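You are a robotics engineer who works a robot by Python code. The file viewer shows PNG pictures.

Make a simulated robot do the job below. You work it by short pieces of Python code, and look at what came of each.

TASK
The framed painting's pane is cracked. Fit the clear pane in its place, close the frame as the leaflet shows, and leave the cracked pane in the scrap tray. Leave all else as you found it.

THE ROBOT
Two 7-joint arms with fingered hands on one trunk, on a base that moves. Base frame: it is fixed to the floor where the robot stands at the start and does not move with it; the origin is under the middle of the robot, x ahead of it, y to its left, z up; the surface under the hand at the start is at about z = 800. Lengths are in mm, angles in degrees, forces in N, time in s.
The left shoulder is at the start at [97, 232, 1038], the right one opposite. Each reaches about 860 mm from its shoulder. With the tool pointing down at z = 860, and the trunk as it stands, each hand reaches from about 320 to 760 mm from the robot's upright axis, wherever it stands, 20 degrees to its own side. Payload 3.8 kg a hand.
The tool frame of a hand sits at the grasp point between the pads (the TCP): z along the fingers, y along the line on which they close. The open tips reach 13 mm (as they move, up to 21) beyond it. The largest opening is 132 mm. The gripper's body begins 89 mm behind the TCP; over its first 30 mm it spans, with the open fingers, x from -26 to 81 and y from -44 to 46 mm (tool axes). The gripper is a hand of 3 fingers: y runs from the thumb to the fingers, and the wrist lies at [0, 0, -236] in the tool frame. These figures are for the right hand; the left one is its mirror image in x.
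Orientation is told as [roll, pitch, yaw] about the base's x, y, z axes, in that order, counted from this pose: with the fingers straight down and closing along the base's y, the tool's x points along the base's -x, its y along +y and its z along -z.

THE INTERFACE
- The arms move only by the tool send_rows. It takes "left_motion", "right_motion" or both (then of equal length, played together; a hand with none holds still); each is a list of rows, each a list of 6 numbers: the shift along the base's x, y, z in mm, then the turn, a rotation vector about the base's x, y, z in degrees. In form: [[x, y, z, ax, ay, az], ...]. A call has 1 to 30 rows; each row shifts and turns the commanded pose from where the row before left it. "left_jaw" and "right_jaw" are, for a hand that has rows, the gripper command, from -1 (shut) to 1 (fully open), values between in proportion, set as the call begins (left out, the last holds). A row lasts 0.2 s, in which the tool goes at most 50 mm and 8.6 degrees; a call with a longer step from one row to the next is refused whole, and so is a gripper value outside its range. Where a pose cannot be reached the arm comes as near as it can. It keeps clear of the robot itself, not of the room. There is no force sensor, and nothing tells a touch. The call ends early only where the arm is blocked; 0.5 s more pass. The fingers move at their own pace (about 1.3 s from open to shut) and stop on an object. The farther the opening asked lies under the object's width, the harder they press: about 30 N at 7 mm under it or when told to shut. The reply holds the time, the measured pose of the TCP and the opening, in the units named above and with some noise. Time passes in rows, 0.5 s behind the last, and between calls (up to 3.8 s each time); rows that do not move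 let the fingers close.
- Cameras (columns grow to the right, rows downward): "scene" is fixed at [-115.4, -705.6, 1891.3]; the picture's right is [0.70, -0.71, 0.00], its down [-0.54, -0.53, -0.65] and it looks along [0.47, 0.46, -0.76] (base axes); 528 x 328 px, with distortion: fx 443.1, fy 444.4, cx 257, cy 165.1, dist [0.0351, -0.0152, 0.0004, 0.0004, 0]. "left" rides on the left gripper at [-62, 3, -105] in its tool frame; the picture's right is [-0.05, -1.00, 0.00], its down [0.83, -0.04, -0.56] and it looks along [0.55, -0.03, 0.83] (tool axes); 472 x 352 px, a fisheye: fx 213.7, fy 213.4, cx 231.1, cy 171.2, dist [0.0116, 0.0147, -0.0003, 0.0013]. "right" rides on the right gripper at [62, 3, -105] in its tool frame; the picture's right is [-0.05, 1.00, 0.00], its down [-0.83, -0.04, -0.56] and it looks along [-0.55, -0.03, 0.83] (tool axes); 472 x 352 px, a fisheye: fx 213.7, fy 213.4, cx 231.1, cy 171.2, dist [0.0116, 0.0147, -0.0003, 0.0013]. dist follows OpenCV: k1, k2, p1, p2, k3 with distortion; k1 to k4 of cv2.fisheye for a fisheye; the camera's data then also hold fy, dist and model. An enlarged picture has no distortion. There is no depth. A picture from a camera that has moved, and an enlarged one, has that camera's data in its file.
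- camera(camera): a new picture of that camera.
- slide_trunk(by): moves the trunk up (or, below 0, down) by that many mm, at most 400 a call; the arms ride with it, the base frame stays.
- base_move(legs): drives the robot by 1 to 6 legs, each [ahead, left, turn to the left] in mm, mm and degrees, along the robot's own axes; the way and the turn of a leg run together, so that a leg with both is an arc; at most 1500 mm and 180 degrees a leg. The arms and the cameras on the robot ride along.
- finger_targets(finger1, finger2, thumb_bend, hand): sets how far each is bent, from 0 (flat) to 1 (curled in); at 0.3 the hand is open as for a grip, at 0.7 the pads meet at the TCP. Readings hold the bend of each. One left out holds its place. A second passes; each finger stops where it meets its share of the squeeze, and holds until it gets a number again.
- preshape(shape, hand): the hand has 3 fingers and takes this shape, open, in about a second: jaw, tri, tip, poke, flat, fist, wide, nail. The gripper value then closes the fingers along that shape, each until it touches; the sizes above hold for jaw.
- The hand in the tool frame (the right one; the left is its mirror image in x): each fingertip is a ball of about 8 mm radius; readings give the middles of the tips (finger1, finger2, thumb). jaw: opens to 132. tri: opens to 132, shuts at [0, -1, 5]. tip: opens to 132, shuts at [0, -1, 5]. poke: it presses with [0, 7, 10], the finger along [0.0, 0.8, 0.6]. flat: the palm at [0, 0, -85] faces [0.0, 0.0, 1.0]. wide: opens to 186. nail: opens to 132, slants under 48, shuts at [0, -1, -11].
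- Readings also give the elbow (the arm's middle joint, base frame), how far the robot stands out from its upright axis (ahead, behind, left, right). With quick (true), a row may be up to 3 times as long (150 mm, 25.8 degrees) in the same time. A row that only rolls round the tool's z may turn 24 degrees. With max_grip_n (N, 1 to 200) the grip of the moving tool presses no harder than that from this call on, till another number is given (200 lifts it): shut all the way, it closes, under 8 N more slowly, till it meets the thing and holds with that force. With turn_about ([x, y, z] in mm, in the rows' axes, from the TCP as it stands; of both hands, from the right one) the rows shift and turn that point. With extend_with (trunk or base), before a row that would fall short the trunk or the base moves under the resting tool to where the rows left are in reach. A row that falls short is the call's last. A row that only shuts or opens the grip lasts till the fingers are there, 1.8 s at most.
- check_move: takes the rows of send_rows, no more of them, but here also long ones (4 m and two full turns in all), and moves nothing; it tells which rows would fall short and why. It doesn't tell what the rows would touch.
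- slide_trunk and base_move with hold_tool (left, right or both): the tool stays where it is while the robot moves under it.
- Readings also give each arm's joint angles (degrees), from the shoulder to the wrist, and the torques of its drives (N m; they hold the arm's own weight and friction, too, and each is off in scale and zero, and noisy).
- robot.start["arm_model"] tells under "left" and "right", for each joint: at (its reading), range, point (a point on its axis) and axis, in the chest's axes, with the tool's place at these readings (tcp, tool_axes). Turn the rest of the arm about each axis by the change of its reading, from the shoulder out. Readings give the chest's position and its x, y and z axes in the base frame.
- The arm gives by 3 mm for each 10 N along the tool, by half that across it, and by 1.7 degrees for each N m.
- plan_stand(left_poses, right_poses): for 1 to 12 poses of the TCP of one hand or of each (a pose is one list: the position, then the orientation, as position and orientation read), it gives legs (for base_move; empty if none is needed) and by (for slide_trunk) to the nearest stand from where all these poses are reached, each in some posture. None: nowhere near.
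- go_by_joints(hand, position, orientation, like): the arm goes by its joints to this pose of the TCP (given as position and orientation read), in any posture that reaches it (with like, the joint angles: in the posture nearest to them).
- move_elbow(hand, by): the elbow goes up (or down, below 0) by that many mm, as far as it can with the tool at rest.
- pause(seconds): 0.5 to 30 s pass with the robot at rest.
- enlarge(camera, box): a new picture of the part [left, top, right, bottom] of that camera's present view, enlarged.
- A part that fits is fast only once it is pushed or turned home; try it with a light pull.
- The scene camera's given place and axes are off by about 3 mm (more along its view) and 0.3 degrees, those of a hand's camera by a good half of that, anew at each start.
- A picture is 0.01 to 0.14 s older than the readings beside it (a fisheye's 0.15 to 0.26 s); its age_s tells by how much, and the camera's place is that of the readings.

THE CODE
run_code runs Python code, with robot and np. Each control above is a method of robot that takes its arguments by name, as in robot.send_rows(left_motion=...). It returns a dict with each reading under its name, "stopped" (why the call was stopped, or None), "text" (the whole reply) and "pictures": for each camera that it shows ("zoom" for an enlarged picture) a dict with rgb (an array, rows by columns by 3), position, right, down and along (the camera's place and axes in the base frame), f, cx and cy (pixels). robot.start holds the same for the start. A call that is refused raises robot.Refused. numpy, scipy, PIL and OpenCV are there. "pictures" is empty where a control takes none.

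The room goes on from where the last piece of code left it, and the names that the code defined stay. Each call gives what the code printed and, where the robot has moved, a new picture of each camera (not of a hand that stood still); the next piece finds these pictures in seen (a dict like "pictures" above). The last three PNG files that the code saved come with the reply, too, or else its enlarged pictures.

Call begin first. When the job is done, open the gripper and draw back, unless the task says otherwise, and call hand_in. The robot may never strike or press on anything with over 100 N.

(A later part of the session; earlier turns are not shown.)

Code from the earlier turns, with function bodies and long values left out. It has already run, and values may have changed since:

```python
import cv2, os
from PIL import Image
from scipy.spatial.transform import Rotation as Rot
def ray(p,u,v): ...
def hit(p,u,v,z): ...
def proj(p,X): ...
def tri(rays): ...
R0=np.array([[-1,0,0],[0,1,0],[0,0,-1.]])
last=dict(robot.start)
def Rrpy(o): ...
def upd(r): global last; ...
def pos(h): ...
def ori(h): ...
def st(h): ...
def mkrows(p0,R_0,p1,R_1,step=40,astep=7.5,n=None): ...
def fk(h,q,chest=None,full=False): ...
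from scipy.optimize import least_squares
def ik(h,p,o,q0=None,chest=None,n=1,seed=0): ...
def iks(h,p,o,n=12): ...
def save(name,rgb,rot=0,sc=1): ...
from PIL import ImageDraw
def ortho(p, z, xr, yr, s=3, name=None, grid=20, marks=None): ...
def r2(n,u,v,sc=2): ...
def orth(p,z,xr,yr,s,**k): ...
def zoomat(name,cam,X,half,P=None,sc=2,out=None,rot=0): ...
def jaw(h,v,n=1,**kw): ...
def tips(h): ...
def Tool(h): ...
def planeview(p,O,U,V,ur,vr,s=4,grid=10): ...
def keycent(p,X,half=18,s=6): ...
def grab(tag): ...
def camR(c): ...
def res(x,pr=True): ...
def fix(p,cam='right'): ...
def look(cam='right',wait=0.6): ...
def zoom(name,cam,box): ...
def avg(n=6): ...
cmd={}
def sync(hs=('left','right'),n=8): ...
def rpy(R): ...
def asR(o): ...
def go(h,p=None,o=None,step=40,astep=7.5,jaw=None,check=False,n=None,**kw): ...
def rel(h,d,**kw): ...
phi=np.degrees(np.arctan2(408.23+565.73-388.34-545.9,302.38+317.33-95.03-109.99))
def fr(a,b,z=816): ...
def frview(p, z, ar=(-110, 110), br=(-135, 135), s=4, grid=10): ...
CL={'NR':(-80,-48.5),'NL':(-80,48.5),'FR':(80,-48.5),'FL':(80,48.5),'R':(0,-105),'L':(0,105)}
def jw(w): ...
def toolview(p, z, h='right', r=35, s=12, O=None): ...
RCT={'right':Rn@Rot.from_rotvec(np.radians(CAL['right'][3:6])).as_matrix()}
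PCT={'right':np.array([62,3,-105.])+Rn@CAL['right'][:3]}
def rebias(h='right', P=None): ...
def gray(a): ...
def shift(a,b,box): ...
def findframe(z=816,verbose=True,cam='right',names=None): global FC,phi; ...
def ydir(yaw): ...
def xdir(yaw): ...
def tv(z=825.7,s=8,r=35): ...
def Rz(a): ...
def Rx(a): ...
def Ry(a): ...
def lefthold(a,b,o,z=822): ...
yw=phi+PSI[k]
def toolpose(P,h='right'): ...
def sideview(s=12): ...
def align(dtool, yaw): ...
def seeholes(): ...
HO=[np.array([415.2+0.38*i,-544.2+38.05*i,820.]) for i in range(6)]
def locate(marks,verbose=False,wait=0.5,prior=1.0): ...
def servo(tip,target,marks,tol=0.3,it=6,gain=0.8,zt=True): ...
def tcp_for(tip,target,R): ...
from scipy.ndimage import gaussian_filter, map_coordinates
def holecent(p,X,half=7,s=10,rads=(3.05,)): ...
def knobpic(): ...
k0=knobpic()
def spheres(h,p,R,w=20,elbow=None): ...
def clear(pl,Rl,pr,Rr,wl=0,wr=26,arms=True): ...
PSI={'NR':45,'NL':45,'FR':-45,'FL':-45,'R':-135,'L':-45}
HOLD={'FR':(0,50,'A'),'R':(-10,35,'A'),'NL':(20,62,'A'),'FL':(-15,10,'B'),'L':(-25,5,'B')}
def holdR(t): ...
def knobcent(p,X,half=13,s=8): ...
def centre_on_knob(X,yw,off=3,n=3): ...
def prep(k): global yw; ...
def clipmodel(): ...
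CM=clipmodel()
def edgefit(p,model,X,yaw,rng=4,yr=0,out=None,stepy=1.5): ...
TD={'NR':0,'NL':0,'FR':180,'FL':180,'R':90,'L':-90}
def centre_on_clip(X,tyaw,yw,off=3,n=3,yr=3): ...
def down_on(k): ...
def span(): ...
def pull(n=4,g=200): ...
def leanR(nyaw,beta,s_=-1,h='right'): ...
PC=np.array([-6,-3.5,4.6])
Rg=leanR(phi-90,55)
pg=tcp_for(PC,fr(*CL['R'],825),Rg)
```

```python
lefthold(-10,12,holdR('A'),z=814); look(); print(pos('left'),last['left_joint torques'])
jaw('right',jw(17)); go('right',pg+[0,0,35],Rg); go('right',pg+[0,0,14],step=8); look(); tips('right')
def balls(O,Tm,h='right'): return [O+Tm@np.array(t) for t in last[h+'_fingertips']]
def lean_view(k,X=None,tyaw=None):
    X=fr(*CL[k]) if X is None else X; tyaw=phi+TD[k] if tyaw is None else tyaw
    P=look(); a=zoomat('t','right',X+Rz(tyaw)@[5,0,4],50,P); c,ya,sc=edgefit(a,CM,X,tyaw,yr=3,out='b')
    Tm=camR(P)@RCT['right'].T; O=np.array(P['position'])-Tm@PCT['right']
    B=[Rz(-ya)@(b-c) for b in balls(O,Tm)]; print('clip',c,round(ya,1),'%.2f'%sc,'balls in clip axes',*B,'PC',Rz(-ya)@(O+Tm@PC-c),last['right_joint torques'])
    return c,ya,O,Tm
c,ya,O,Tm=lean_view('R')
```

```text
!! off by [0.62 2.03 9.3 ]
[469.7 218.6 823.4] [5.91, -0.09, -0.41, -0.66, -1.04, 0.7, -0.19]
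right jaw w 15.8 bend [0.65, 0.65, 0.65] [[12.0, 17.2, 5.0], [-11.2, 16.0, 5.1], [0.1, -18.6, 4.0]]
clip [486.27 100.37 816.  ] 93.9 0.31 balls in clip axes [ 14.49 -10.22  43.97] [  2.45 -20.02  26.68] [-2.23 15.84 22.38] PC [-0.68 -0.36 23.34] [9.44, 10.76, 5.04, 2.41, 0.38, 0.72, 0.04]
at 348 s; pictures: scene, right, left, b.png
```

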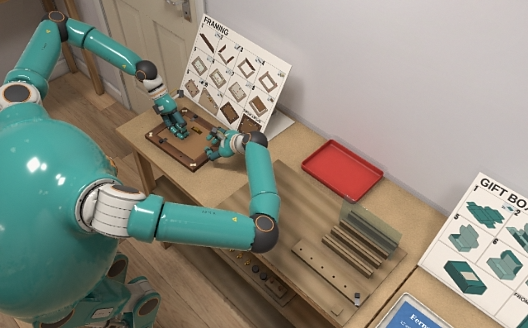

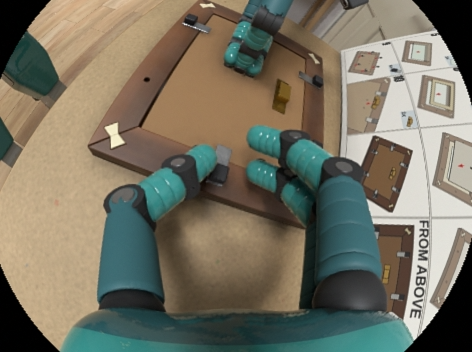

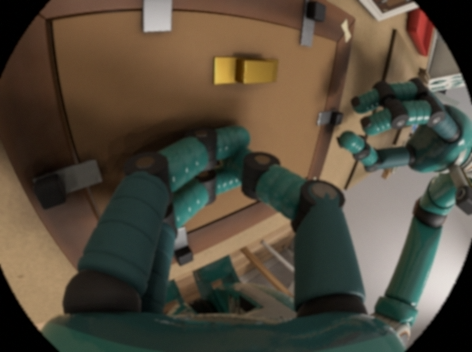

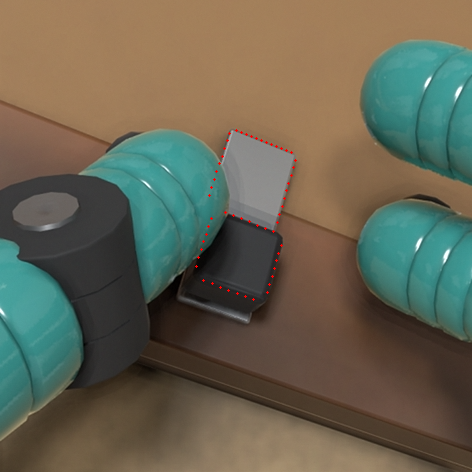

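```python
def leanR(nyaw,beta,s_=-1,dl=-4):
    nw=np.array([np.cos(np.radians(nyaw)),np.sin(np.radians(nyaw)),0]); up=np.array([0,0,1.]); b=np.radians(beta)
    nt=np.array([s_*23,-12,0])/np.hypot(23,12); lt=np.array([s_*12,23,0])/np.hypot(23,12); zt=np.array([0,0,1.])
    n2=np.cos(b)*nw-np.sin(b)*up; z2=-np.cos(b)*up-np.sin(b)*nw; l2=s_*np.cross(z2,n2)
    Tm=np.array([n2,l2,z2]).T@np.array([nt,lt,zt])
    return Rot.from_rotvec(np.cross(l2,up)*np.radians(dl)).as_matrix()@Tm@R0   # dl<0: finger end lower
def turn_pc(R,pc=PC,h='right',**kw):
    p,Ra=cmd[h]; return go(h,p+Ra@R0@pc-R@R0@pc,R,**kw)
Rg=leanR(phi-90,55); turn_pc(Rg); rel('right',Rz(ya)@[0.7,0.7,-8],step=4)
c,ya,O,Tm=lean_view('R')
for i in range(5):
    rel('right',[0,0,-1.3]); c,ya,O,Tm=lean_view('R')
    if last['right_joint torques'][5]<0.5: break
```

```text
clip [486.27  98.87 816.  ] 93.9 0.37 balls in clip axes [ 15.49 -11.29  34.6 ] [  3.44 -19.94  16.72] [-1.23 16.13 14.79] PC [ 0.31 -0.1  14.69] [9.7, 10.5, 5.13, 2.5, 0.41, 0.67, 0.05]
clip [486.52 100.37 816.  ] 93.9 0.37 balls in clip axes [ 15.51 -11.73  33.54] [  3.45 -20.36  15.65] [-1.17 15.71 13.72] PC [ 0.35 -0.52 13.61] [9.53, 10.13, 5.11, 2.58, 0.41, 0.65, 0.05]
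clip [486.52 100.37 816.  ] 93.9 0.36 balls in clip axes [ 15.68 -12.15  33.25] [  3.63 -20.79  15.37] [-1.01 15.28 13.43] PC [ 0.52 -0.94 13.33] [9.61, 9.92, 5.05, 2.66, 0.4, 0.66, 0.03]
clip [487.52  99.87 816.  ] 95.4 0.36 balls in clip axes [ 15.82 -11.2   31.37] [  3.55 -19.52  13.49] [-0.14 16.65 11.53] PC [ 0.96  0.39 11.44] [9.67, 10.8, 5.11, 2.57, 0.39, 0.65, 0.05]
clip [486.77 100.12 816.  ] 93.9 0.36 balls in clip axes [ 14.96 -12.06  30.72] [  2.93 -20.67  12.82] [-1.69 15.39 10.9 ] PC [-0.17 -0.83 10.78] [9.63, 10.26, 4.95, 2.59, 0.33, 0.68, 0.02]
clip [488.77  98.87 816.  ] 92.4 0.36 balls in clip axes [ 15.4  -11.04  29.51] [  3.57 -19.97  11.61] [-2.15 14.88  9.9 ] PC [-0.05 -0.21  9.59] [9.23, 9.92, 4.38, 2.23, 0.19, 0.49, 0.02]
at 356 s; pictures: scene, right, b.png
```

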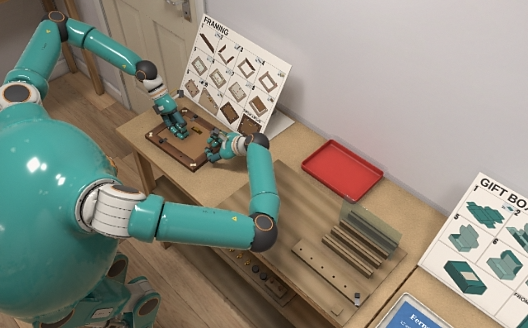

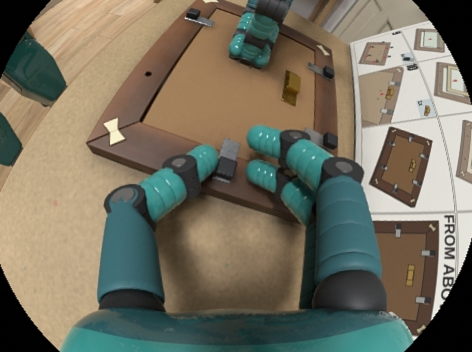

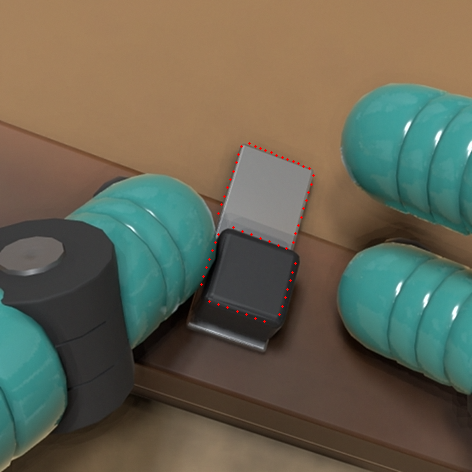

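```python
def span2():
    f=np.array(last['right_fingertips']); return f[1,1]-f[2,1]
def pull(n=5,g=200,dz=3):
    jaw('right',-1,max_grip_n=g); print(pos('right'),last['right_joint torques'],last['right_fingertips'],'span %.1f'%span2())
    for i in range(n):
        rel('right',[0,0,dz],step=3); print(cmd['right'][0][2].round(1),pos('right'),last['right_joint torques'],last['right_fingertips'],'span %.1f'%span2(),pos('left')[2])
        if span2()<12: print('slipped'); break
    look(); save('a',zoom('t','right',[171,110,291,230])['rgb'],0,2)
pull()
```

```text
[488.  101.  835.1] [8.96, 11.05, 4.72, 1.44, 0.09, 1.13, 0.09] [[12.2, 1.8, 3.3], [-12.2, 7.6, 6.0], [0.4, -12.5, 3.4]] span 20.1
835.8 [488.  102.8 835.4] [9.99, 11.43, 5.15, 1.08, 0.08, 0.87, 0.02] [[12.0, -3.6, -1.0], [-12.5, 6.9, 5.6], [0.6, -6.6, 1.0]] span 13.5 823.1
838.8 [488.8 101.8 836.5] [10.53, 12.28, 6.6, 3.43, 0.74, 0.84, 0.07] [[12.2, -4.0, -0.6], [-12.5, 6.9, 5.6], [0.6, -6.6, 1.0]] span 13.5 823.1
841.8 [488.8 101.8 843.3] [9.97, 11.73, 5.51, 2.17, 0.36, 0.79, 0.0] [[12.2, -4.0, -0.6], [-12.1, 4.4, 3.3], [0.0, -8.4, 1.9]] span 12.8 823.1
844.8 [488.4 102.9 844.8] [10.02, 11.02, 5.29, 2.37, 0.36, 0.76, 0.07] [[11.8, -2.0, 1.8], [-12.4, 4.2, 4.6], [0.0, -8.1, 2.5]] span 12.3 823.1
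847.8 [488.8 101.5 847.3] [9.83, 10.6, 5.17, 2.73, 0.42, 0.6, 0.07] [[11.5, -1.7, 1.8], [-12.4, 4.2, 4.6], [0.0, -8.1, 2.5]] span 12.3 823.1
at 361 s; pictures: scene, right, a.png
```

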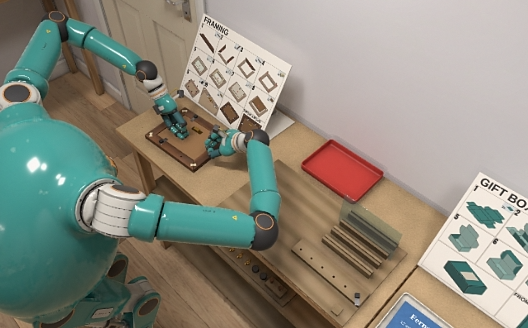

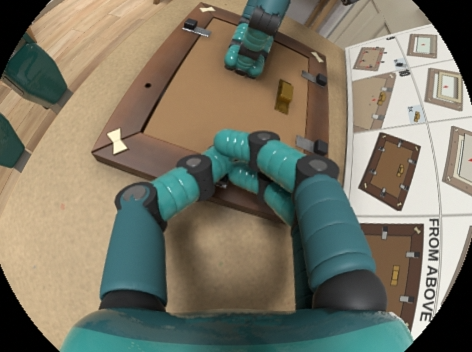

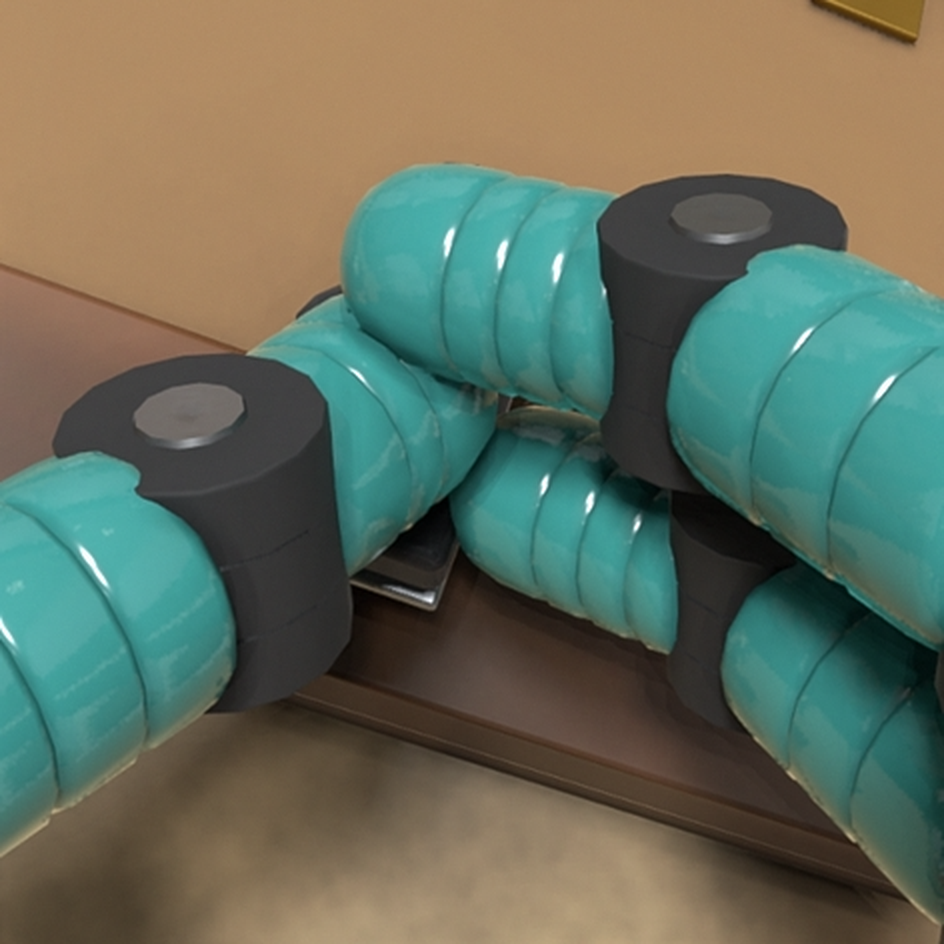

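```python
rel('right',[0,0,15],step=5); jaw('right',jw(28))
yw=phi-135; go('right',fr(*CL['R'],865)-3*ydir(yw),Rz(yw)@Rx(2)); go('right',fr(*CL['R'],838)-3*ydir(yw),step=10)
print(centre_on_clip(fr(*CL['R']),phi+90,yw,yr=12)); save('a',tv(s=12))
```

```text
clip [483.27  99.12 816.  ] 99.9 score 0.25 err [-4.35 -1.39  0.  ] z 837.6
  clip [484.02  98.37 816.  ] 99.9 score 0.26 err [-1.11 -0.02  0.  ] z 838.6
  clip [483.27  96.87 816.  ] 99.9 score 0.26 err [ 0.39 -2.32  0.  ] z 838.2
True
at 370 s; pictures: scene, right, b.png, a.png
```

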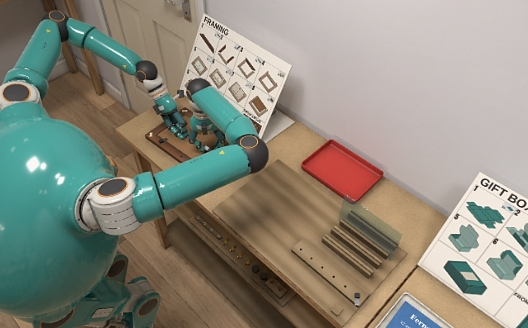

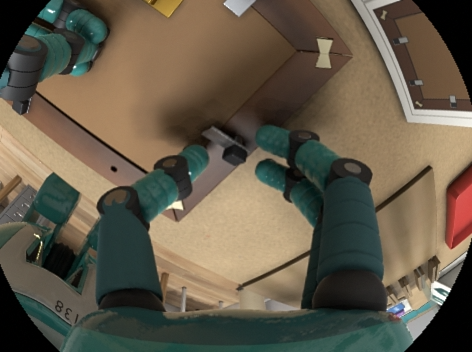

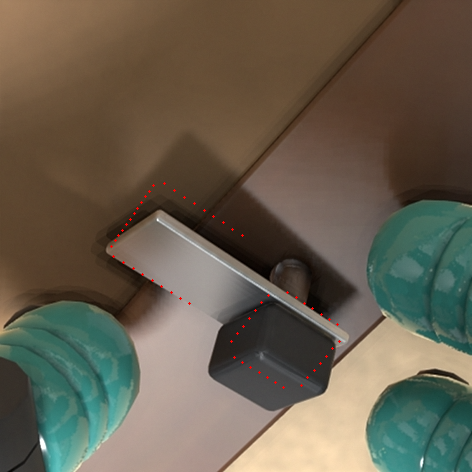

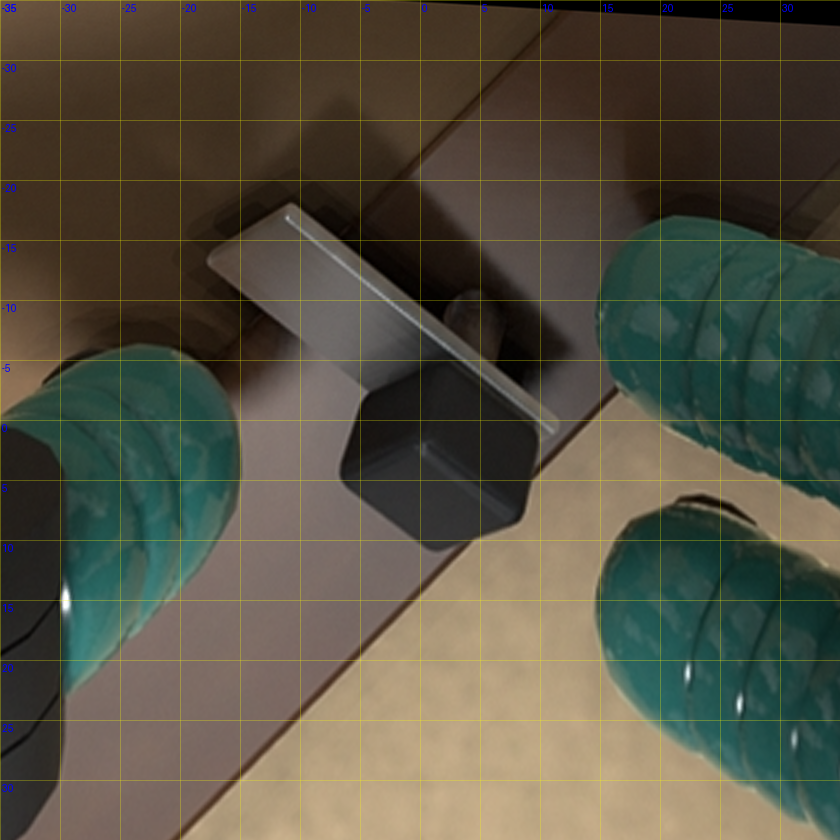

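```python
V=[]
P=look(); V.append(zoomat('v0','right',fr(0,-100,822),40,P))
rel('right',[0,0,25],step=10)
for i,(p,o) in enumerate([(fr(0,-112,860),[0,0,-86]),(fr(0,-125,855),[0,-25,phi+90])]):
    if i==1: go('right',fr(-10,-125,870),[0,0,0])
    go('right',p,o); P=look(); V.append(zoomat('v','right',fr(0,-100,822),36,P))
save('a',np.hstack([v['rgb'] for v in V]))
```

```text
at 381 s; pictures: scene, right, a.png
```

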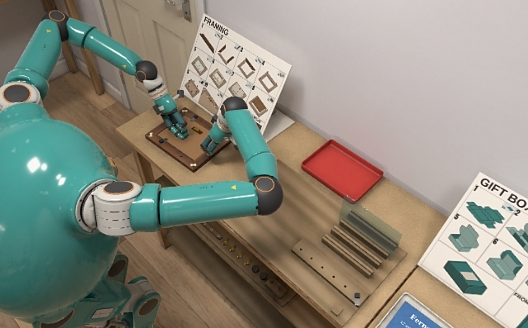

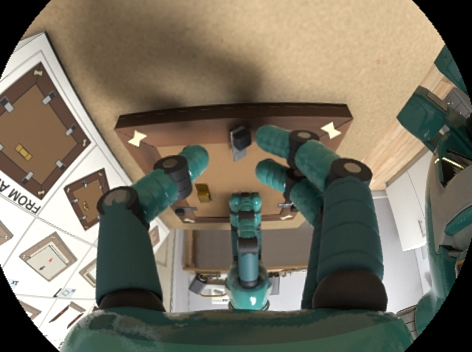

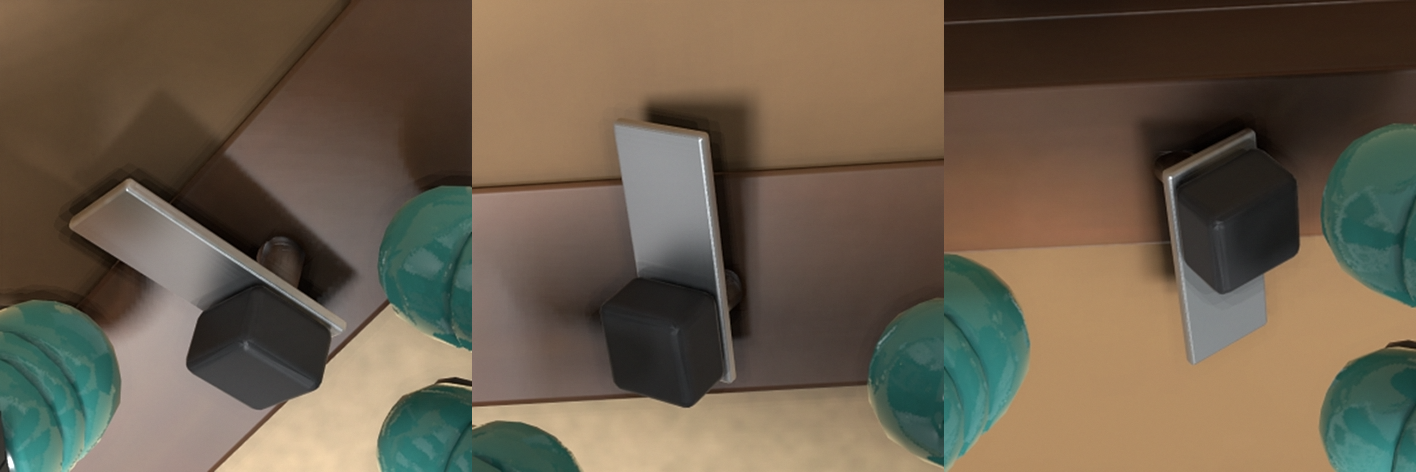

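```python
corr=[(0,(23.8,5.8,1.4),(70,222)),(0,(23.8,-5.8,1.4),(127,181)),(0,(-6.8,-5.8,1.4),(342,328)),
(1,(23.8,5.8,1.4),(144,122)),(1,(23.8,-5.8,1.4),(230,132)),(1,(-6.8,-5.8,1.4),(255,379)),(1,(5.3,5.3,9.2),(131,318)),(1,(5.3,-5.3,9.2),(206,328)),(1,(-5.3,-5.3,9.2),(216,403)),(1,(-5.3,5.3,9.2),(142,387)),
(2,(23.8,-5.8,1.4),(250,361)),(2,(23.8,5.8,1.4),(320,322)),(2,(-6.8,-5.8,1.4),(226,178)),(2,(-6.8,5.8,1.4),(308,133))]
def rs(x):
    Rm=Rz(x[3])@Ry(x[4])@Rx(x[5]); out=[]
    for i,m,uv in corr: out+=list(proj(V[i],Rm@np.array(m)+x[:3]+x[6+3*i:9+3*i])[0]-uv)
    return np.r_[out,x[6:]*2]
s2=least_squares(rs,np.r_[fr(-3,-105,822),95,10,-30,np.zeros(9)]); print(s2.x,np.abs(s2.fun).max())
Rc_=Rz(s2.x[3])@Ry(s2.x[4])@Rx(s2.x[5]); Xc=s2.x[:3]
print('pin tip',Xc+Rc_@[0,0,-8],'knob c',Xc+Rc_@[0,0,5.6],'up',Rc_[:,2],'tongue end',Xc+Rc_@[24,6,0],Xc+Rc_@[24,-6,0],'hole',fr(0,-105))
```

```text
[483.72  97.69 821.39  96.28  -7.87 -32.46  -0.03   0.23  -0.65   0.2    0.13   1.26  -0.17  -0.36  -0.62] 10.251393731163773
pin tip [487.89  99.08 814.7 ] knob c [480.8   96.72 826.07] up [-0.52 -0.17  0.84] tongue end [476.04 121.21 821.48] [486.2  121.44 827.86] hole [487.02 100.62 816.  ]
at 381 s; pictures: none, as the robot has not moved
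```

```python
go('right',fr(0,-125,880),[0,0,30]); go('right',fr(0,-125,880),[0,0,-60])
rel('left',[0,0,25],step=6); rel('left',[0,40,35]); 
go('left',fr(-20,90,900),[0,20,45],jaw=1); go('left',fr(-5,30,860),[0,40,phi+90],check=True); go('left',fr(-5,30,860),[0,40,phi+90]); st('left')
def leftside(X,half=26,rng=((-20,20),(-22,10)),s=14,wait=0.5):
    PL=look('left',wait); b=zoomat('t2','left',X+[0,0,6],half,PL)
    d=X-np.array(b['position']); d[2]=0; d/=np.linalg.norm(d); U=np.array([d[1],-d[0],0])
    return planeview(b,X,U,[0,0,-1],rng[0],rng[1],s,2)
save('a',leftside(fr(0,-105),s=20))
```

```text
every row is in reach
left [471.3 237.2 860.3] [ 0.3 40.  94.1] w 131.2 J [119.1, 78.1, -101.9, 116.9, -56.4, 33.7, 46.4] elb [308.1, 616.6, 1152.3]
at 394 s; pictures: scene, right, left, a.png
```

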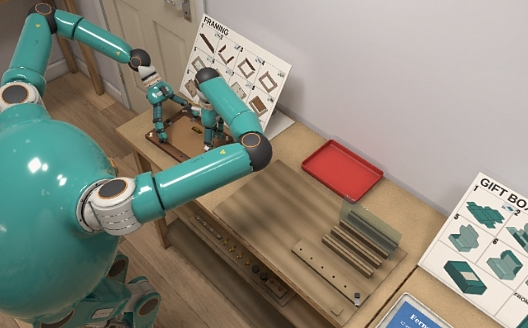

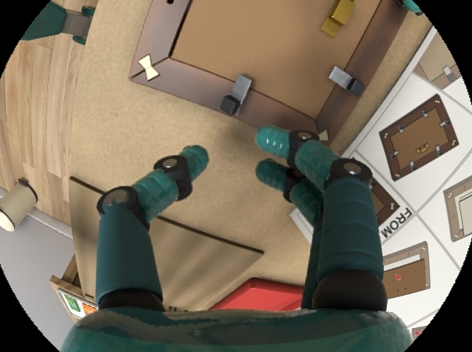

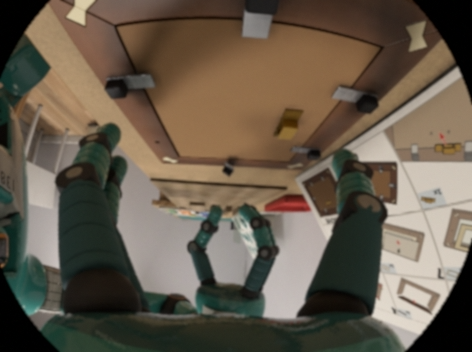

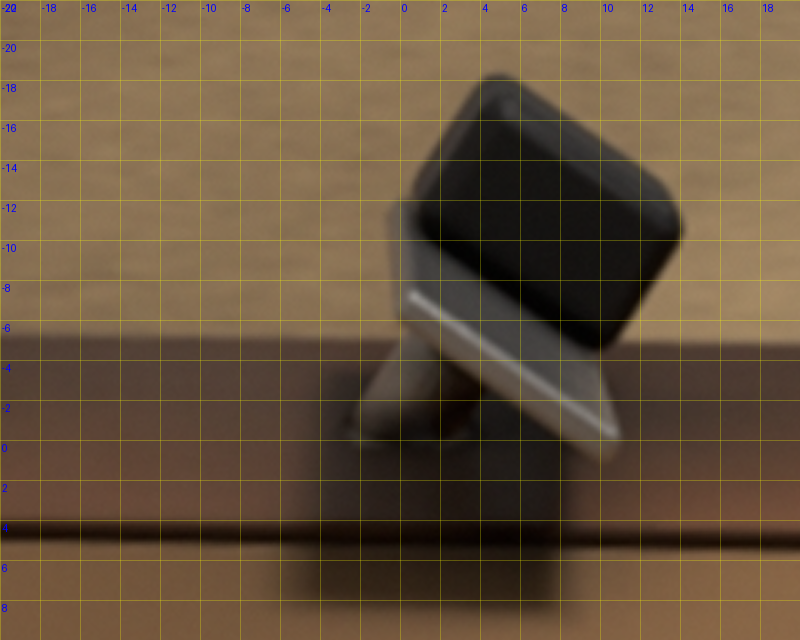

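```python
yw=phi-90; jaw('right',jw(40)); look()
th=np.array(last['right_fingertips'][2]); print(th)
def thumb_to(X,**k): return go('right',tcp_for(th,X,Rz(yw)),Rz(yw),**k)
thumb_to(fr(-27,-108,850)); thumb_to(fr(-27,-108,828),step=6)
ims=[leftside(fr(0,-105),rng=((-16,34),(-26,6)),s=9,half=30)]
for a_,z_ in[(-23.5,828),(-22,829),(-20.5,830)]:
    thumb_to(fr(a_,-108,z_),step=2); ims.append(leftside(fr(0,-105),rng=((-16,34),(-26,6)),s=9,half=30)); print(last['right_joint torques'])
save('a',np.vstack([np.hstack(ims[:2]),np.hstack(ims[2:])]),0,1.4)
```

```text
[ -0.8 -29.1   4.5]
[11.82, 5.91, 4.92, 0.07, 0.0, 0.21, 0.02]
[11.89, 5.91, 5.0, -0.1, 0.0, 0.21, 0.04]
[11.82, 5.87, 4.91, -0.16, -0.02, 0.22, 0.05]
at 402 s; pictures: scene, right, a.png
```

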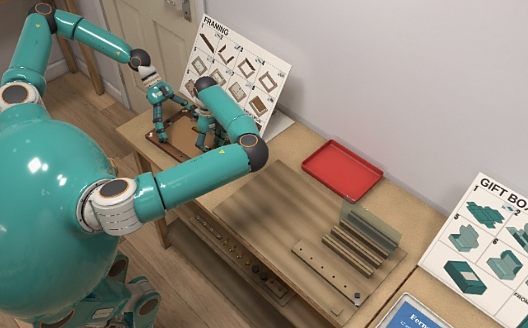

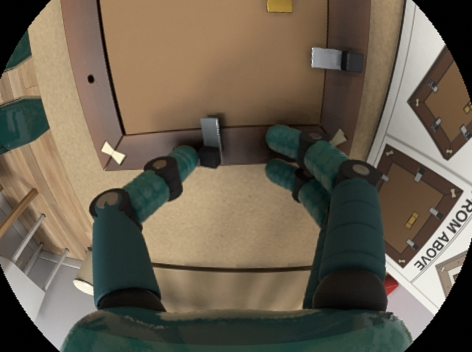

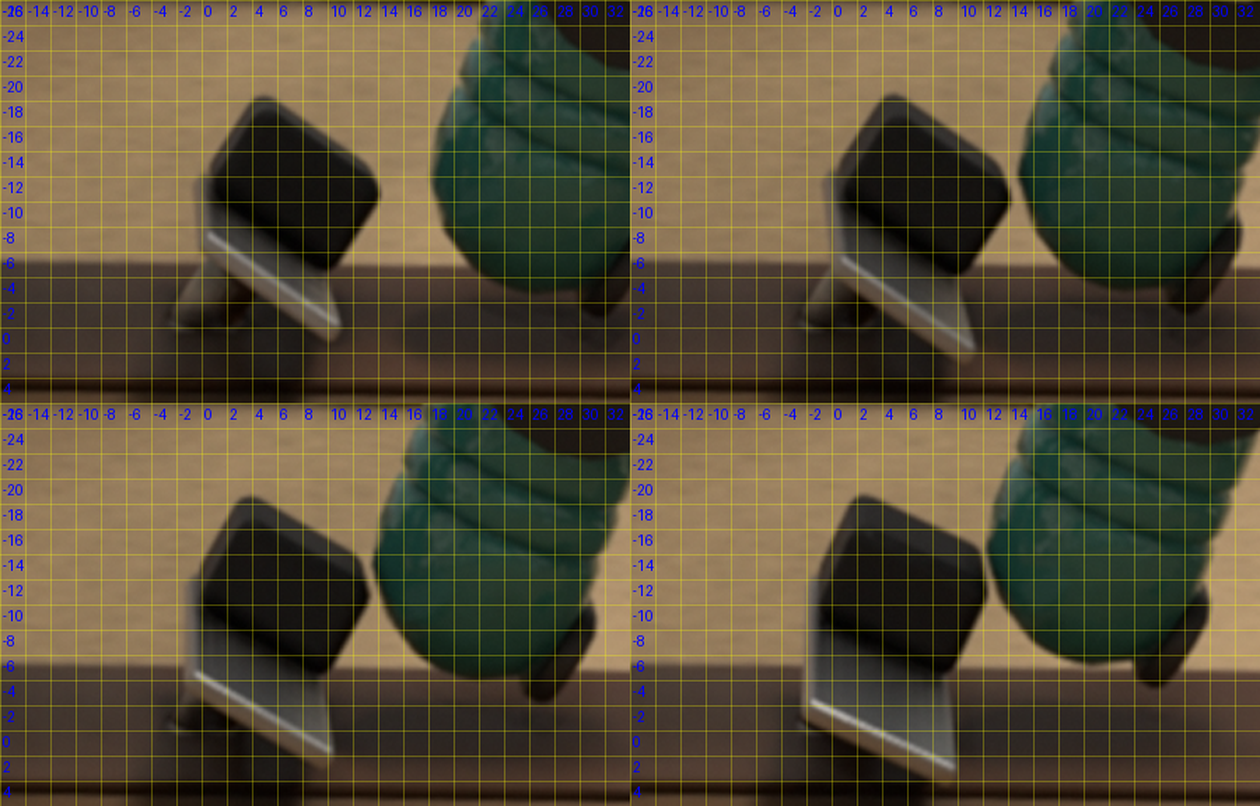

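```python
ims=[]
for a_,z_ in[(-19.2,829.5),(-18,829),(-16.8,828.5),(-15.8,828.2)]:
    thumb_to(fr(a_,-107.5,z_),step=2); ims.append(leftside(fr(0,-105),rng=((-16,34),(-26,8)),s=9,half=30)); print(last['right_joint torques'])
save('a',np.vstack([np.hstack(ims[:2]),np.hstack(ims[2:])]),0,1.4)
```

```text
[11.81, 6.24, 4.9, -0.05, -0.01, 0.22, 0.04]
[12.09, 6.13, 5.0, 0.07, 0.01, 0.19, 0.05]
[12.02, 6.33, 5.06, 0.08, 0.02, 0.18, 0.03]
[11.97, 6.31, 4.97, -0.08, 0.02, 0.19, 0.03]
at 406 s; pictures: scene, right, a.png
```

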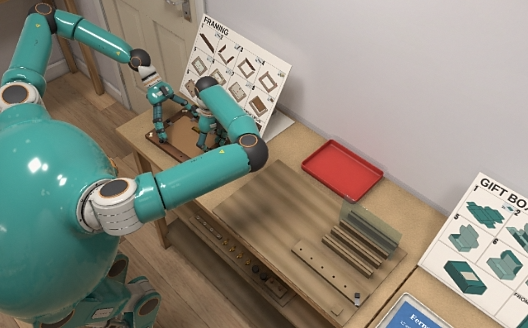

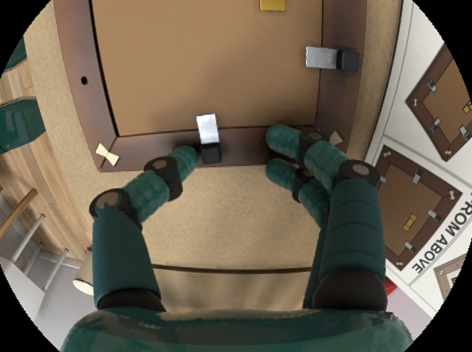

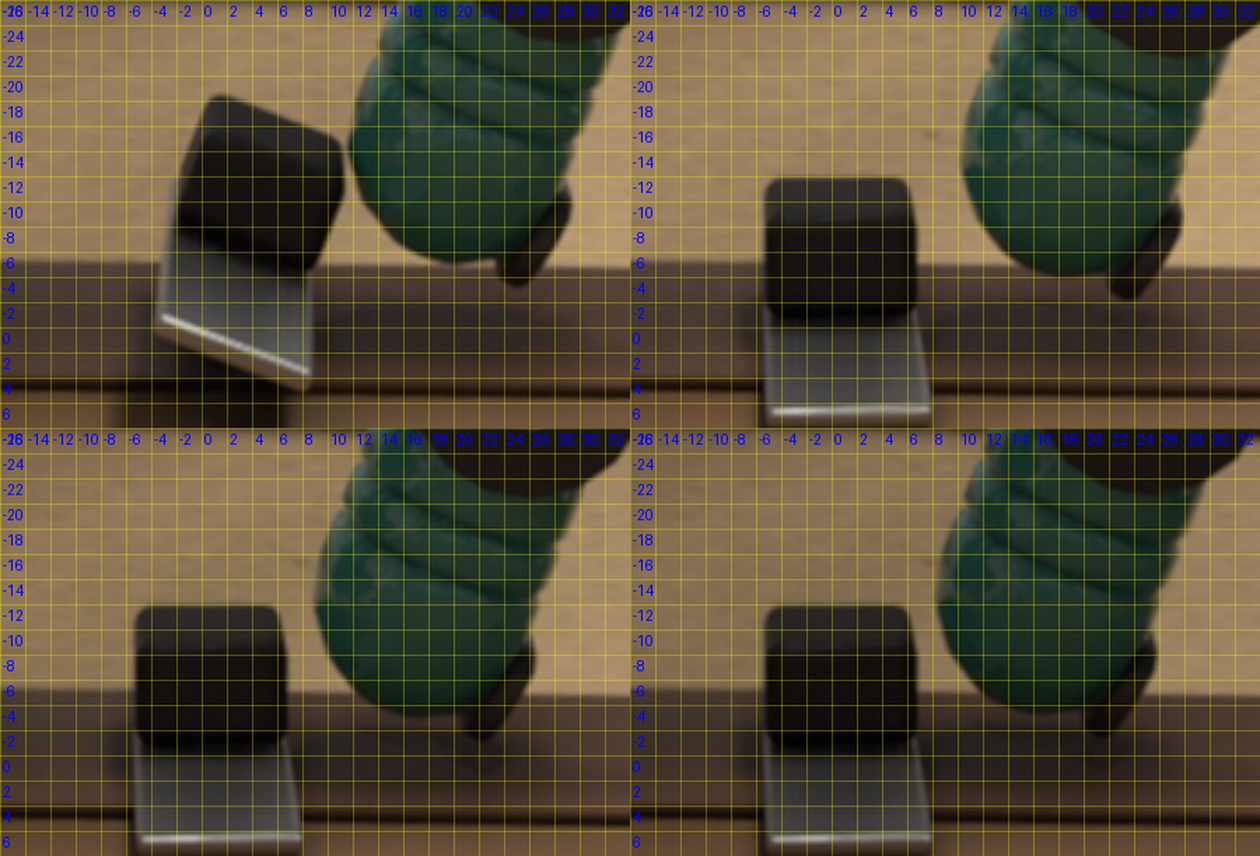

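```python
rel('right',[-3,0,20],step=8)
yw=phi-135; go('right',fr(*CL['R'],850)-3*ydir(yw),Rz(yw)@Rx(2),jaw=jw(28)); go('right',fr(*CL['R'],838)-3*ydir(yw),step=10)
print(centre_on_clip(fr(*CL['R']),phi+90,yw,yr=12))
rel('right',[0,0,831-cmd['right'][0][2]],step=3)
LS=lambda k='R': leftside(fr(*CL[k]),rng=((-25,25),(-30,8)),s=9,half=30)
ims=[LS()]; print(pos('right'),last['right_joint torques'])
jaw('right',-1,max_grip_n=10); ims.append(LS()); tips('right')
rel('right',[0,0,4],step=2); ims.append(LS()); tips('right')
save('a',np.hstack(ims))
```

```text
clip [487.27  99.12 816.  ] 96.9 score 0.45 err [ 0.53 -1.6   0.  ] z 838.4
  clip [488.02  99.12 816.  ] 96.9 score 0.45 err [-0.07 -0.59  0.  ] z 837.0
True
[487.1 104.3 830.9] [11.87, 6.1, 5.01, -0.01, -0.01, 0.16, 0.03]
right jaw w 6.1 bend [0.71, 0.7, 0.66] [[12.1, 4.9, 4.1], [-11.5, 8.6, 5.1], [-0.4, -12.5, 3.0]]
right jaw w 5.5 bend [0.71, 0.7, 0.67] [[12.4, 5.7, 5.0], [-12.3, 8.7, 5.4], [-0.4, -12.5, 3.0]]
at 417 s; pictures: scene, right, b.png, a.png
```

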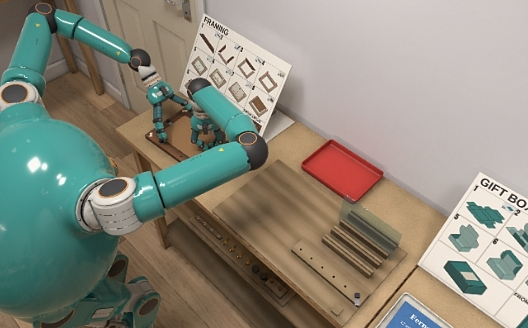

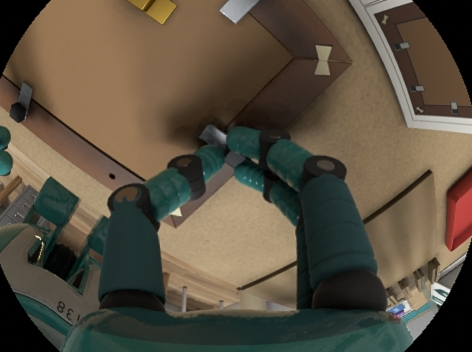

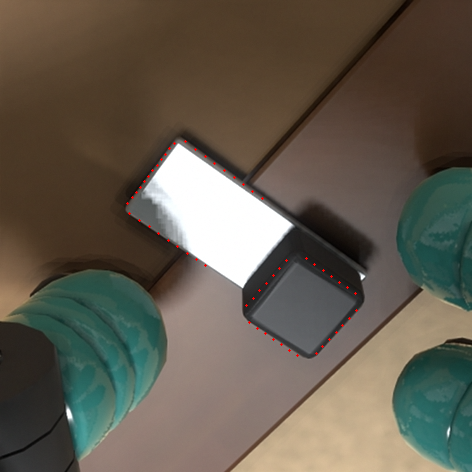

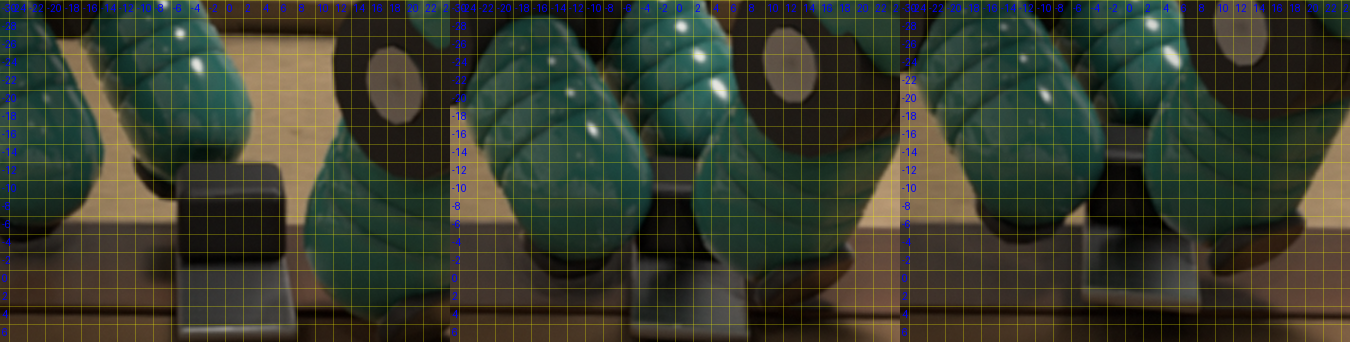

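```python
def pinview(s=14):
    PR=look('right'); O,Tm=toolpose(PR); PL=look('left',0)
    b=zoomat('t2','left',O+[0,0,-16],22,PL)
    d=O-np.array(b['position']); d[2]=0; d/=np.linalg.norm(d); U=np.array([d[1],-d[0],0])
    im=planeview(b,O,U,[0,0,-1],(-14,14),(6,30),s,0).astype(float)
    f=gaussian_filter((im[...,0]-im[...,2])/(im[...,0]+im[...,2]+20),1.5); L=gaussian_filter(np.log(im.mean(2)+10),1.5)
    gf=np.gradient(f,axis=1); gL=np.abs(np.gradient(L,axis=1)); gfv=np.gradient(f,axis=0); gLv=np.abs(np.gradient(L,axis=0))
    best=(-9,)
    for zt in np.arange(18,27,0.25):
        zs=np.linspace(zt-6,zt-1,8)
        for t in np.arange(-0.3,0.31,0.02):
            us=np.arange(-6,6,0.1)[:,None]; uc=us+t*(zs-zt); rows=np.broadcast_to((zs-6)*s,uc.shape)
            S_=lambda G_,r,u: map_coordinates(G_,[r,(u+14)*s],order=1)
            el=-S_(gf,rows,uc-2.5)+0.3*S_(gL,rows,uc-2.5); er=S_(gf,rows,uc+2.5)+0.3*S_(gL,rows,uc+2.5)
            ub=us+np.linspace(-1.2,1.2,4); rb=np.full(ub.shape,(zt+0.4-6)*s); eb=S_(gfv,rb,ub)+0.3*S_(gLv,rb,ub)
            sq=lambda e: np.sign(e)*np.sqrt(np.abs(e))
            sc=sq(el).mean(1)+sq(er).mean(1)+0.7*sq(eb).mean(1); i=sc.argmax()
            if sc[i]>best[0]: best=(sc[i],us[i,0],zt,t)
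    _,u,zt,t=best; I=Image.fromarray(im.astype(np.uint8)); dr=ImageDraw.Draw(I)
    for sg in(-2.5,2.5): dr.line([((u+sg+14)*s,(zt-6)*s),((u+sg-7*t+14)*s,(zt-13)*s)],fill=(255,0,0))
    dr.line([((u+13)*s,(zt-6)*s),((u+15)*s,(zt-6)*s)],fill=(255,0,0))
    return np.array(I),Tm.T@U,Tm.T@np.array([0,0,-1.]),u,zt,t
def measure_pin(yaws,roll=2):
    R_=[]
    for y_ in yaws:
        go('right',None,Rz(y_)@Rx(roll)); R_.append(pinview()); print(y_,np.round(R_[-1][3:],2))
    save('a',np.hstack([r[0] for r in R_]))
    zt=np.median([r[4] for r in R_])+1.0; dn=np.mean([r[2] for r in R_],0)
    A=np.array([[r[1][0],r[1][1],1] for r in R_]); x=np.linalg.lstsq(A,np.array([r[3] for r in R_]),rcond=None)[0]; t=np.linalg.lstsq(A[:,:2],np.array([r[5] for r in R_]),rcond=None)[0]
    tip=dn*zt+[x[0],x[1],0]; d=dn+[t[0],t[1],0]; print('tip',tip,'dir',d,'bias %.2f'%x[2]); return tip,d/np.linalg.norm(d)
rel('right',[0,0,10],step=3); rel('right',[0,0,15],step=10); go('right',[480,110,870])
go('left',fr(-5,30,880),[0,38,phi+90])
tip,pd=measure_pin([yw,yw+90,yw+180]); tips('right')
```

```text
-131.09557323854264 [ 5.2 20.   0.3]
-41.09557323854264 [-2.6  24.25 -0.02]
48.90442676145736 [ 1.1  25.    0.04]
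tip [-5.47  1.85 25.24] dir [-0.11 -0.11  1.  ] bias 3.14
right jaw w 4.3 bend [0.71, 0.7, 0.67] [[11.3, 3.7, 5.4], [-11.6, 7.6, 4.9], [-0.1, -13.4, 2.9]]
at 428 s; pictures: scene, right, left, a.png
```

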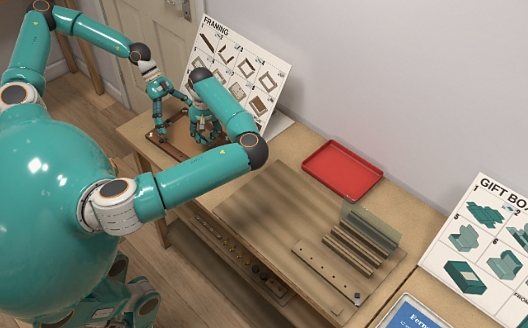

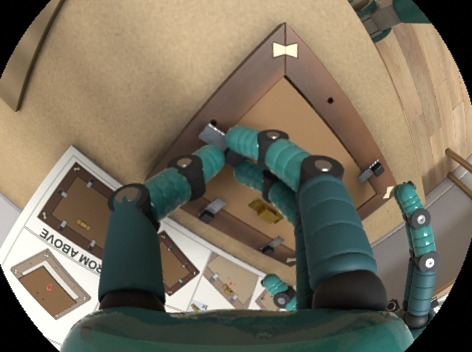

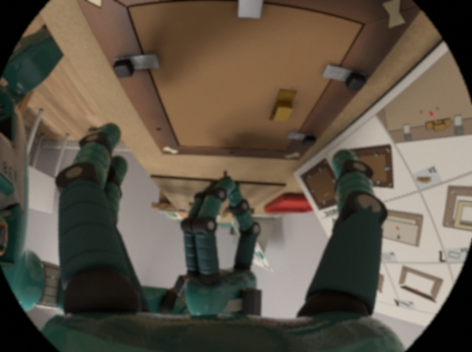

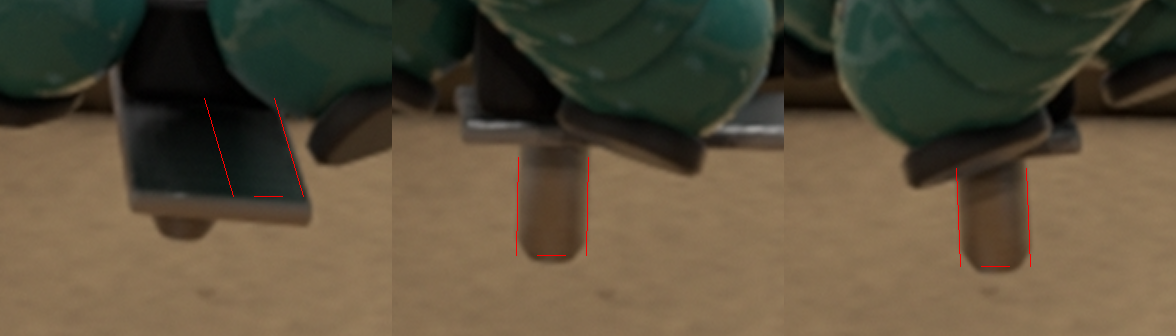

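```python
tip,pd=measure_pin([139,49,-41]); tip-=pd*1.5
def park(i,tip,pd,yaw=-90):
    global k0
    Rg=align(pd,yaw)
    go('right',[430,-150,890],[0,0,(rpy(cmd['right'][1])[2]+yaw)/2]); go('right',tcp_for(tip,HO[i]+[0,0,40],Rg),Rg)
    go('right',tcp_for(tip,HO[i]+[0,0,12],Rg),step=15); go('right',tcp_for(tip,HO[i]+[0,0,3.5],Rg),step=5)
    SMi=[(X,'hole') for j,X in enumerate(HO) if j>i]
    if i>=4: SMi+=EXTRA
    err=servo(tip,HO[i]+[0,0,3],SMi,tol=0.35); k0=knobpic()
    for dz in(-2.5,-2,-2,-2):
        rel('right',[0,0,dz]); O,Tm,n,e=locate(SMi); k1=knobpic(); sh=shift(k0,k1,(170,170,330,300)); print(O+Tm@tip-HO[i],'knob',sh,last['right_joint torques'])
        if np.linalg.norm(sh)>6: print('clip shifted'); save('b',np.hstack([k0,k1])); return False
    return True
def letgo(i):
    jaw('right',jw(24)); look(); i1=tv(829.6); rel('right',[0,0,25],step=8); P=look(); a=zoomat('t','right',HO[i]+[0,0,5],45,P)
    save('b',np.hstack([i1,cv2.resize(a['rgb'],(560,560))]))
if park(1,tip,pd): letgo(1)
```

```text
139 [ 3.5  22.5   0.06]
49 [ 2.6 24.   0.1]
-41 [-2.8  23.75 -0.08]
tip [-0.58  2.99 24.74] dir [0.02 0.09 1.  ] bias 0.34
  err [-0.51 -1.46 -0.98] n 2 res 0.12 cmd-O [-0.57 -1.52 -0.48]
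  err [ 0.18  0.31 -0.28] n 2 res 0.02 cmd-O [-0.27 -0.93 -0.56]
  err [ 0.13  0.38 -0.16] n 2 res 0.05 cmd-O [-0.17 -0.61 -0.66]
  err [-0.5  -0.36  0.01] n 2 res 0.08 cmd-O [-0.72 -1.03 -0.62]
  err [-0.49 -0.36  0.11] n 2 res 0.08 cmd-O [-1.1  -1.31 -0.5 ]
  err [ 1.22 -0.01 -0.15] n 2 res 0.08 cmd-O [ 0.21 -1.25 -0.68]
[0.26 0.22 1.  ] knob [ 0.04 -0.03] [4.78, 16.15, 4.06, -2.76, 0.0, 0.06, 0.03]
[ 0.86 -0.29 -1.21] knob [-3.65 -1.89] [4.54, 15.39, 4.19, -2.88, 0.0, 0.29, 0.01]
[ 0.62 -0.43 -3.05] knob [-4.08 -0.76] [4.97, 16.01, 4.09, -2.72, 0.01, 0.15, 0.04]
[ 0.51 -0.56 -4.75] knob [-1.39  0.37] [5.05, 15.84, 4.08, -2.63, 0.01, 0.13, 0.04]
at 457 s; pictures: scene, right, a.png, b.png
```

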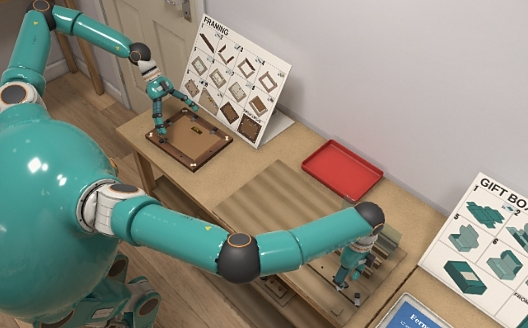

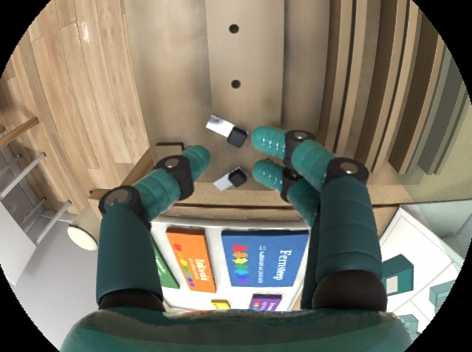

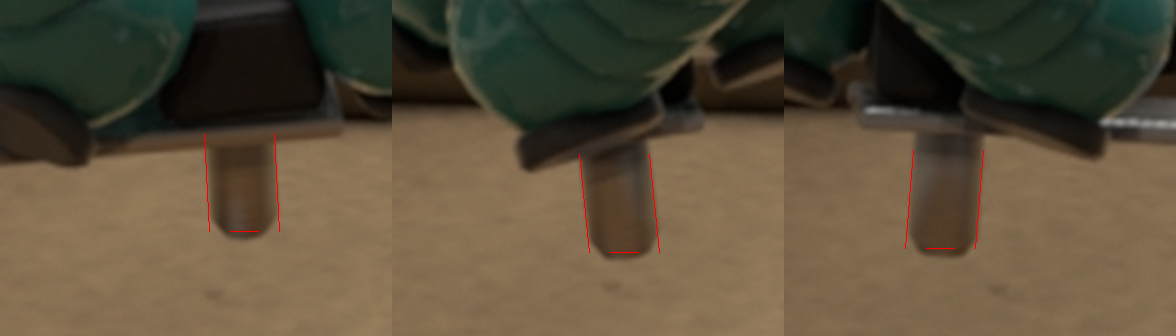

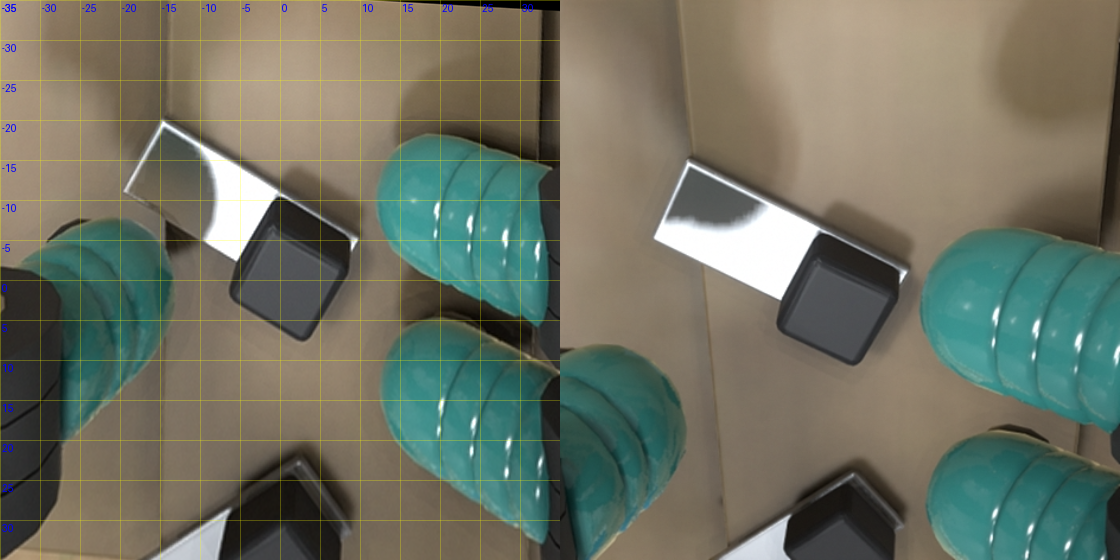

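```python
def back_from_strip():
    rel('right',[0,0,30]); go('right',[420,-150,900],[0,0,-45])
back_from_strip(); jaw('left',-1); go('left',[450,380,900],[-35,0,phi])
go('right',[400,170,900],[0,0,5],jaw=1); findframe()
def release(k,hold=True,up=7.5):
    global yw
    if hold: a,b,t=HOLD[k]; lefthold(a,b,holdR(t),z=815)
    yw=phi+PSI[k]; Rg=Rz(yw)@Rx(3)
    go('right',fr(*CL[k],865)+3*ydir(yw),Rg,jaw=jw(30)); go('right',fr(*CL[k],839)+3*ydir(yw),step=10); jaw('right',jw(25))
    if not centre_on_clip(fr(*CL[k]),phi+TD[k],yw,off=-2,yr=9): return
    t0=np.array(last['right_joint torques']); rel('right',[0,0,829-cmd['right'][0][2]],step=3); look(); print('down',pos('right'),np.array(last['right_joint torques'])-t0); i1=tv()
    jaw('right',-1,max_grip_n=22); print('shut',pos('right'),np.array(last['right_joint torques'])-t0,last['right_fingertips'],'span %.1f'%span())
    rel('right',[0,0,up],n=2); print('pull',pos('right'),np.array(last['right_joint torques'])-t0,last['right_fingertips'],'span %.1f'%span())
    P=look(wait=0.5); i2=tv(); save('a',np.hstack([i1,i2]))
release('NL')
```

```text
!! off by [ 1.9  4.9 -0.3]
NR [408.28  95.54 816.  ] 148
NL [395.97 303.28 816.  ] 146
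FR [565.99 105.94 816.  ] 149
FL [553.8  314.01 816.  ] 150
frame [481.01 204.69] 3.54 n 4 scale 1.0
!! off by [-3.24  2.79 -4.4 ]
!! off by [-0.54  3.79  8.9 ]
  clip [398.17 246.16 816.  ] 3.5 score 0.28 err [-1.15 -4.53  0.  ] z 839.8
  clip [398.42 246.66 816.  ] 3.5 score 0.29 err [ 0.42 -1.2   0.  ] z 839.5
  clip [398.67 245.66 816.  ] 3.5 score 0.28 err [ 0.85 -0.5   0.  ] z 840.1
!! off by [1.38 4.85 1.3 ]
down [397.3 249.8 830.3] [-0.76 -1.   -0.44  0.33  0.08  0.09 -0.01]
shut [397.4 247.5 831.7] [-0.44 -1.64  0.25  0.88  0.36  0.47 -0.02] [[12.1, 5.5, 4.4], [-12.2, 3.3, 2.4], [0.3, -15.2, 3.2]] span 19.6
pull [398.2 246.6 835.3] [ 1.22 -0.11  1.59  0.98  0.25 -0.07  0.03] [[11.6, 1.9, 3.9], [-12.3, 1.3, 1.7], [0.4, -8.9, 1.4]] span 10.5
at 492 s; pictures: scene, right, left, b.png, a.png
```

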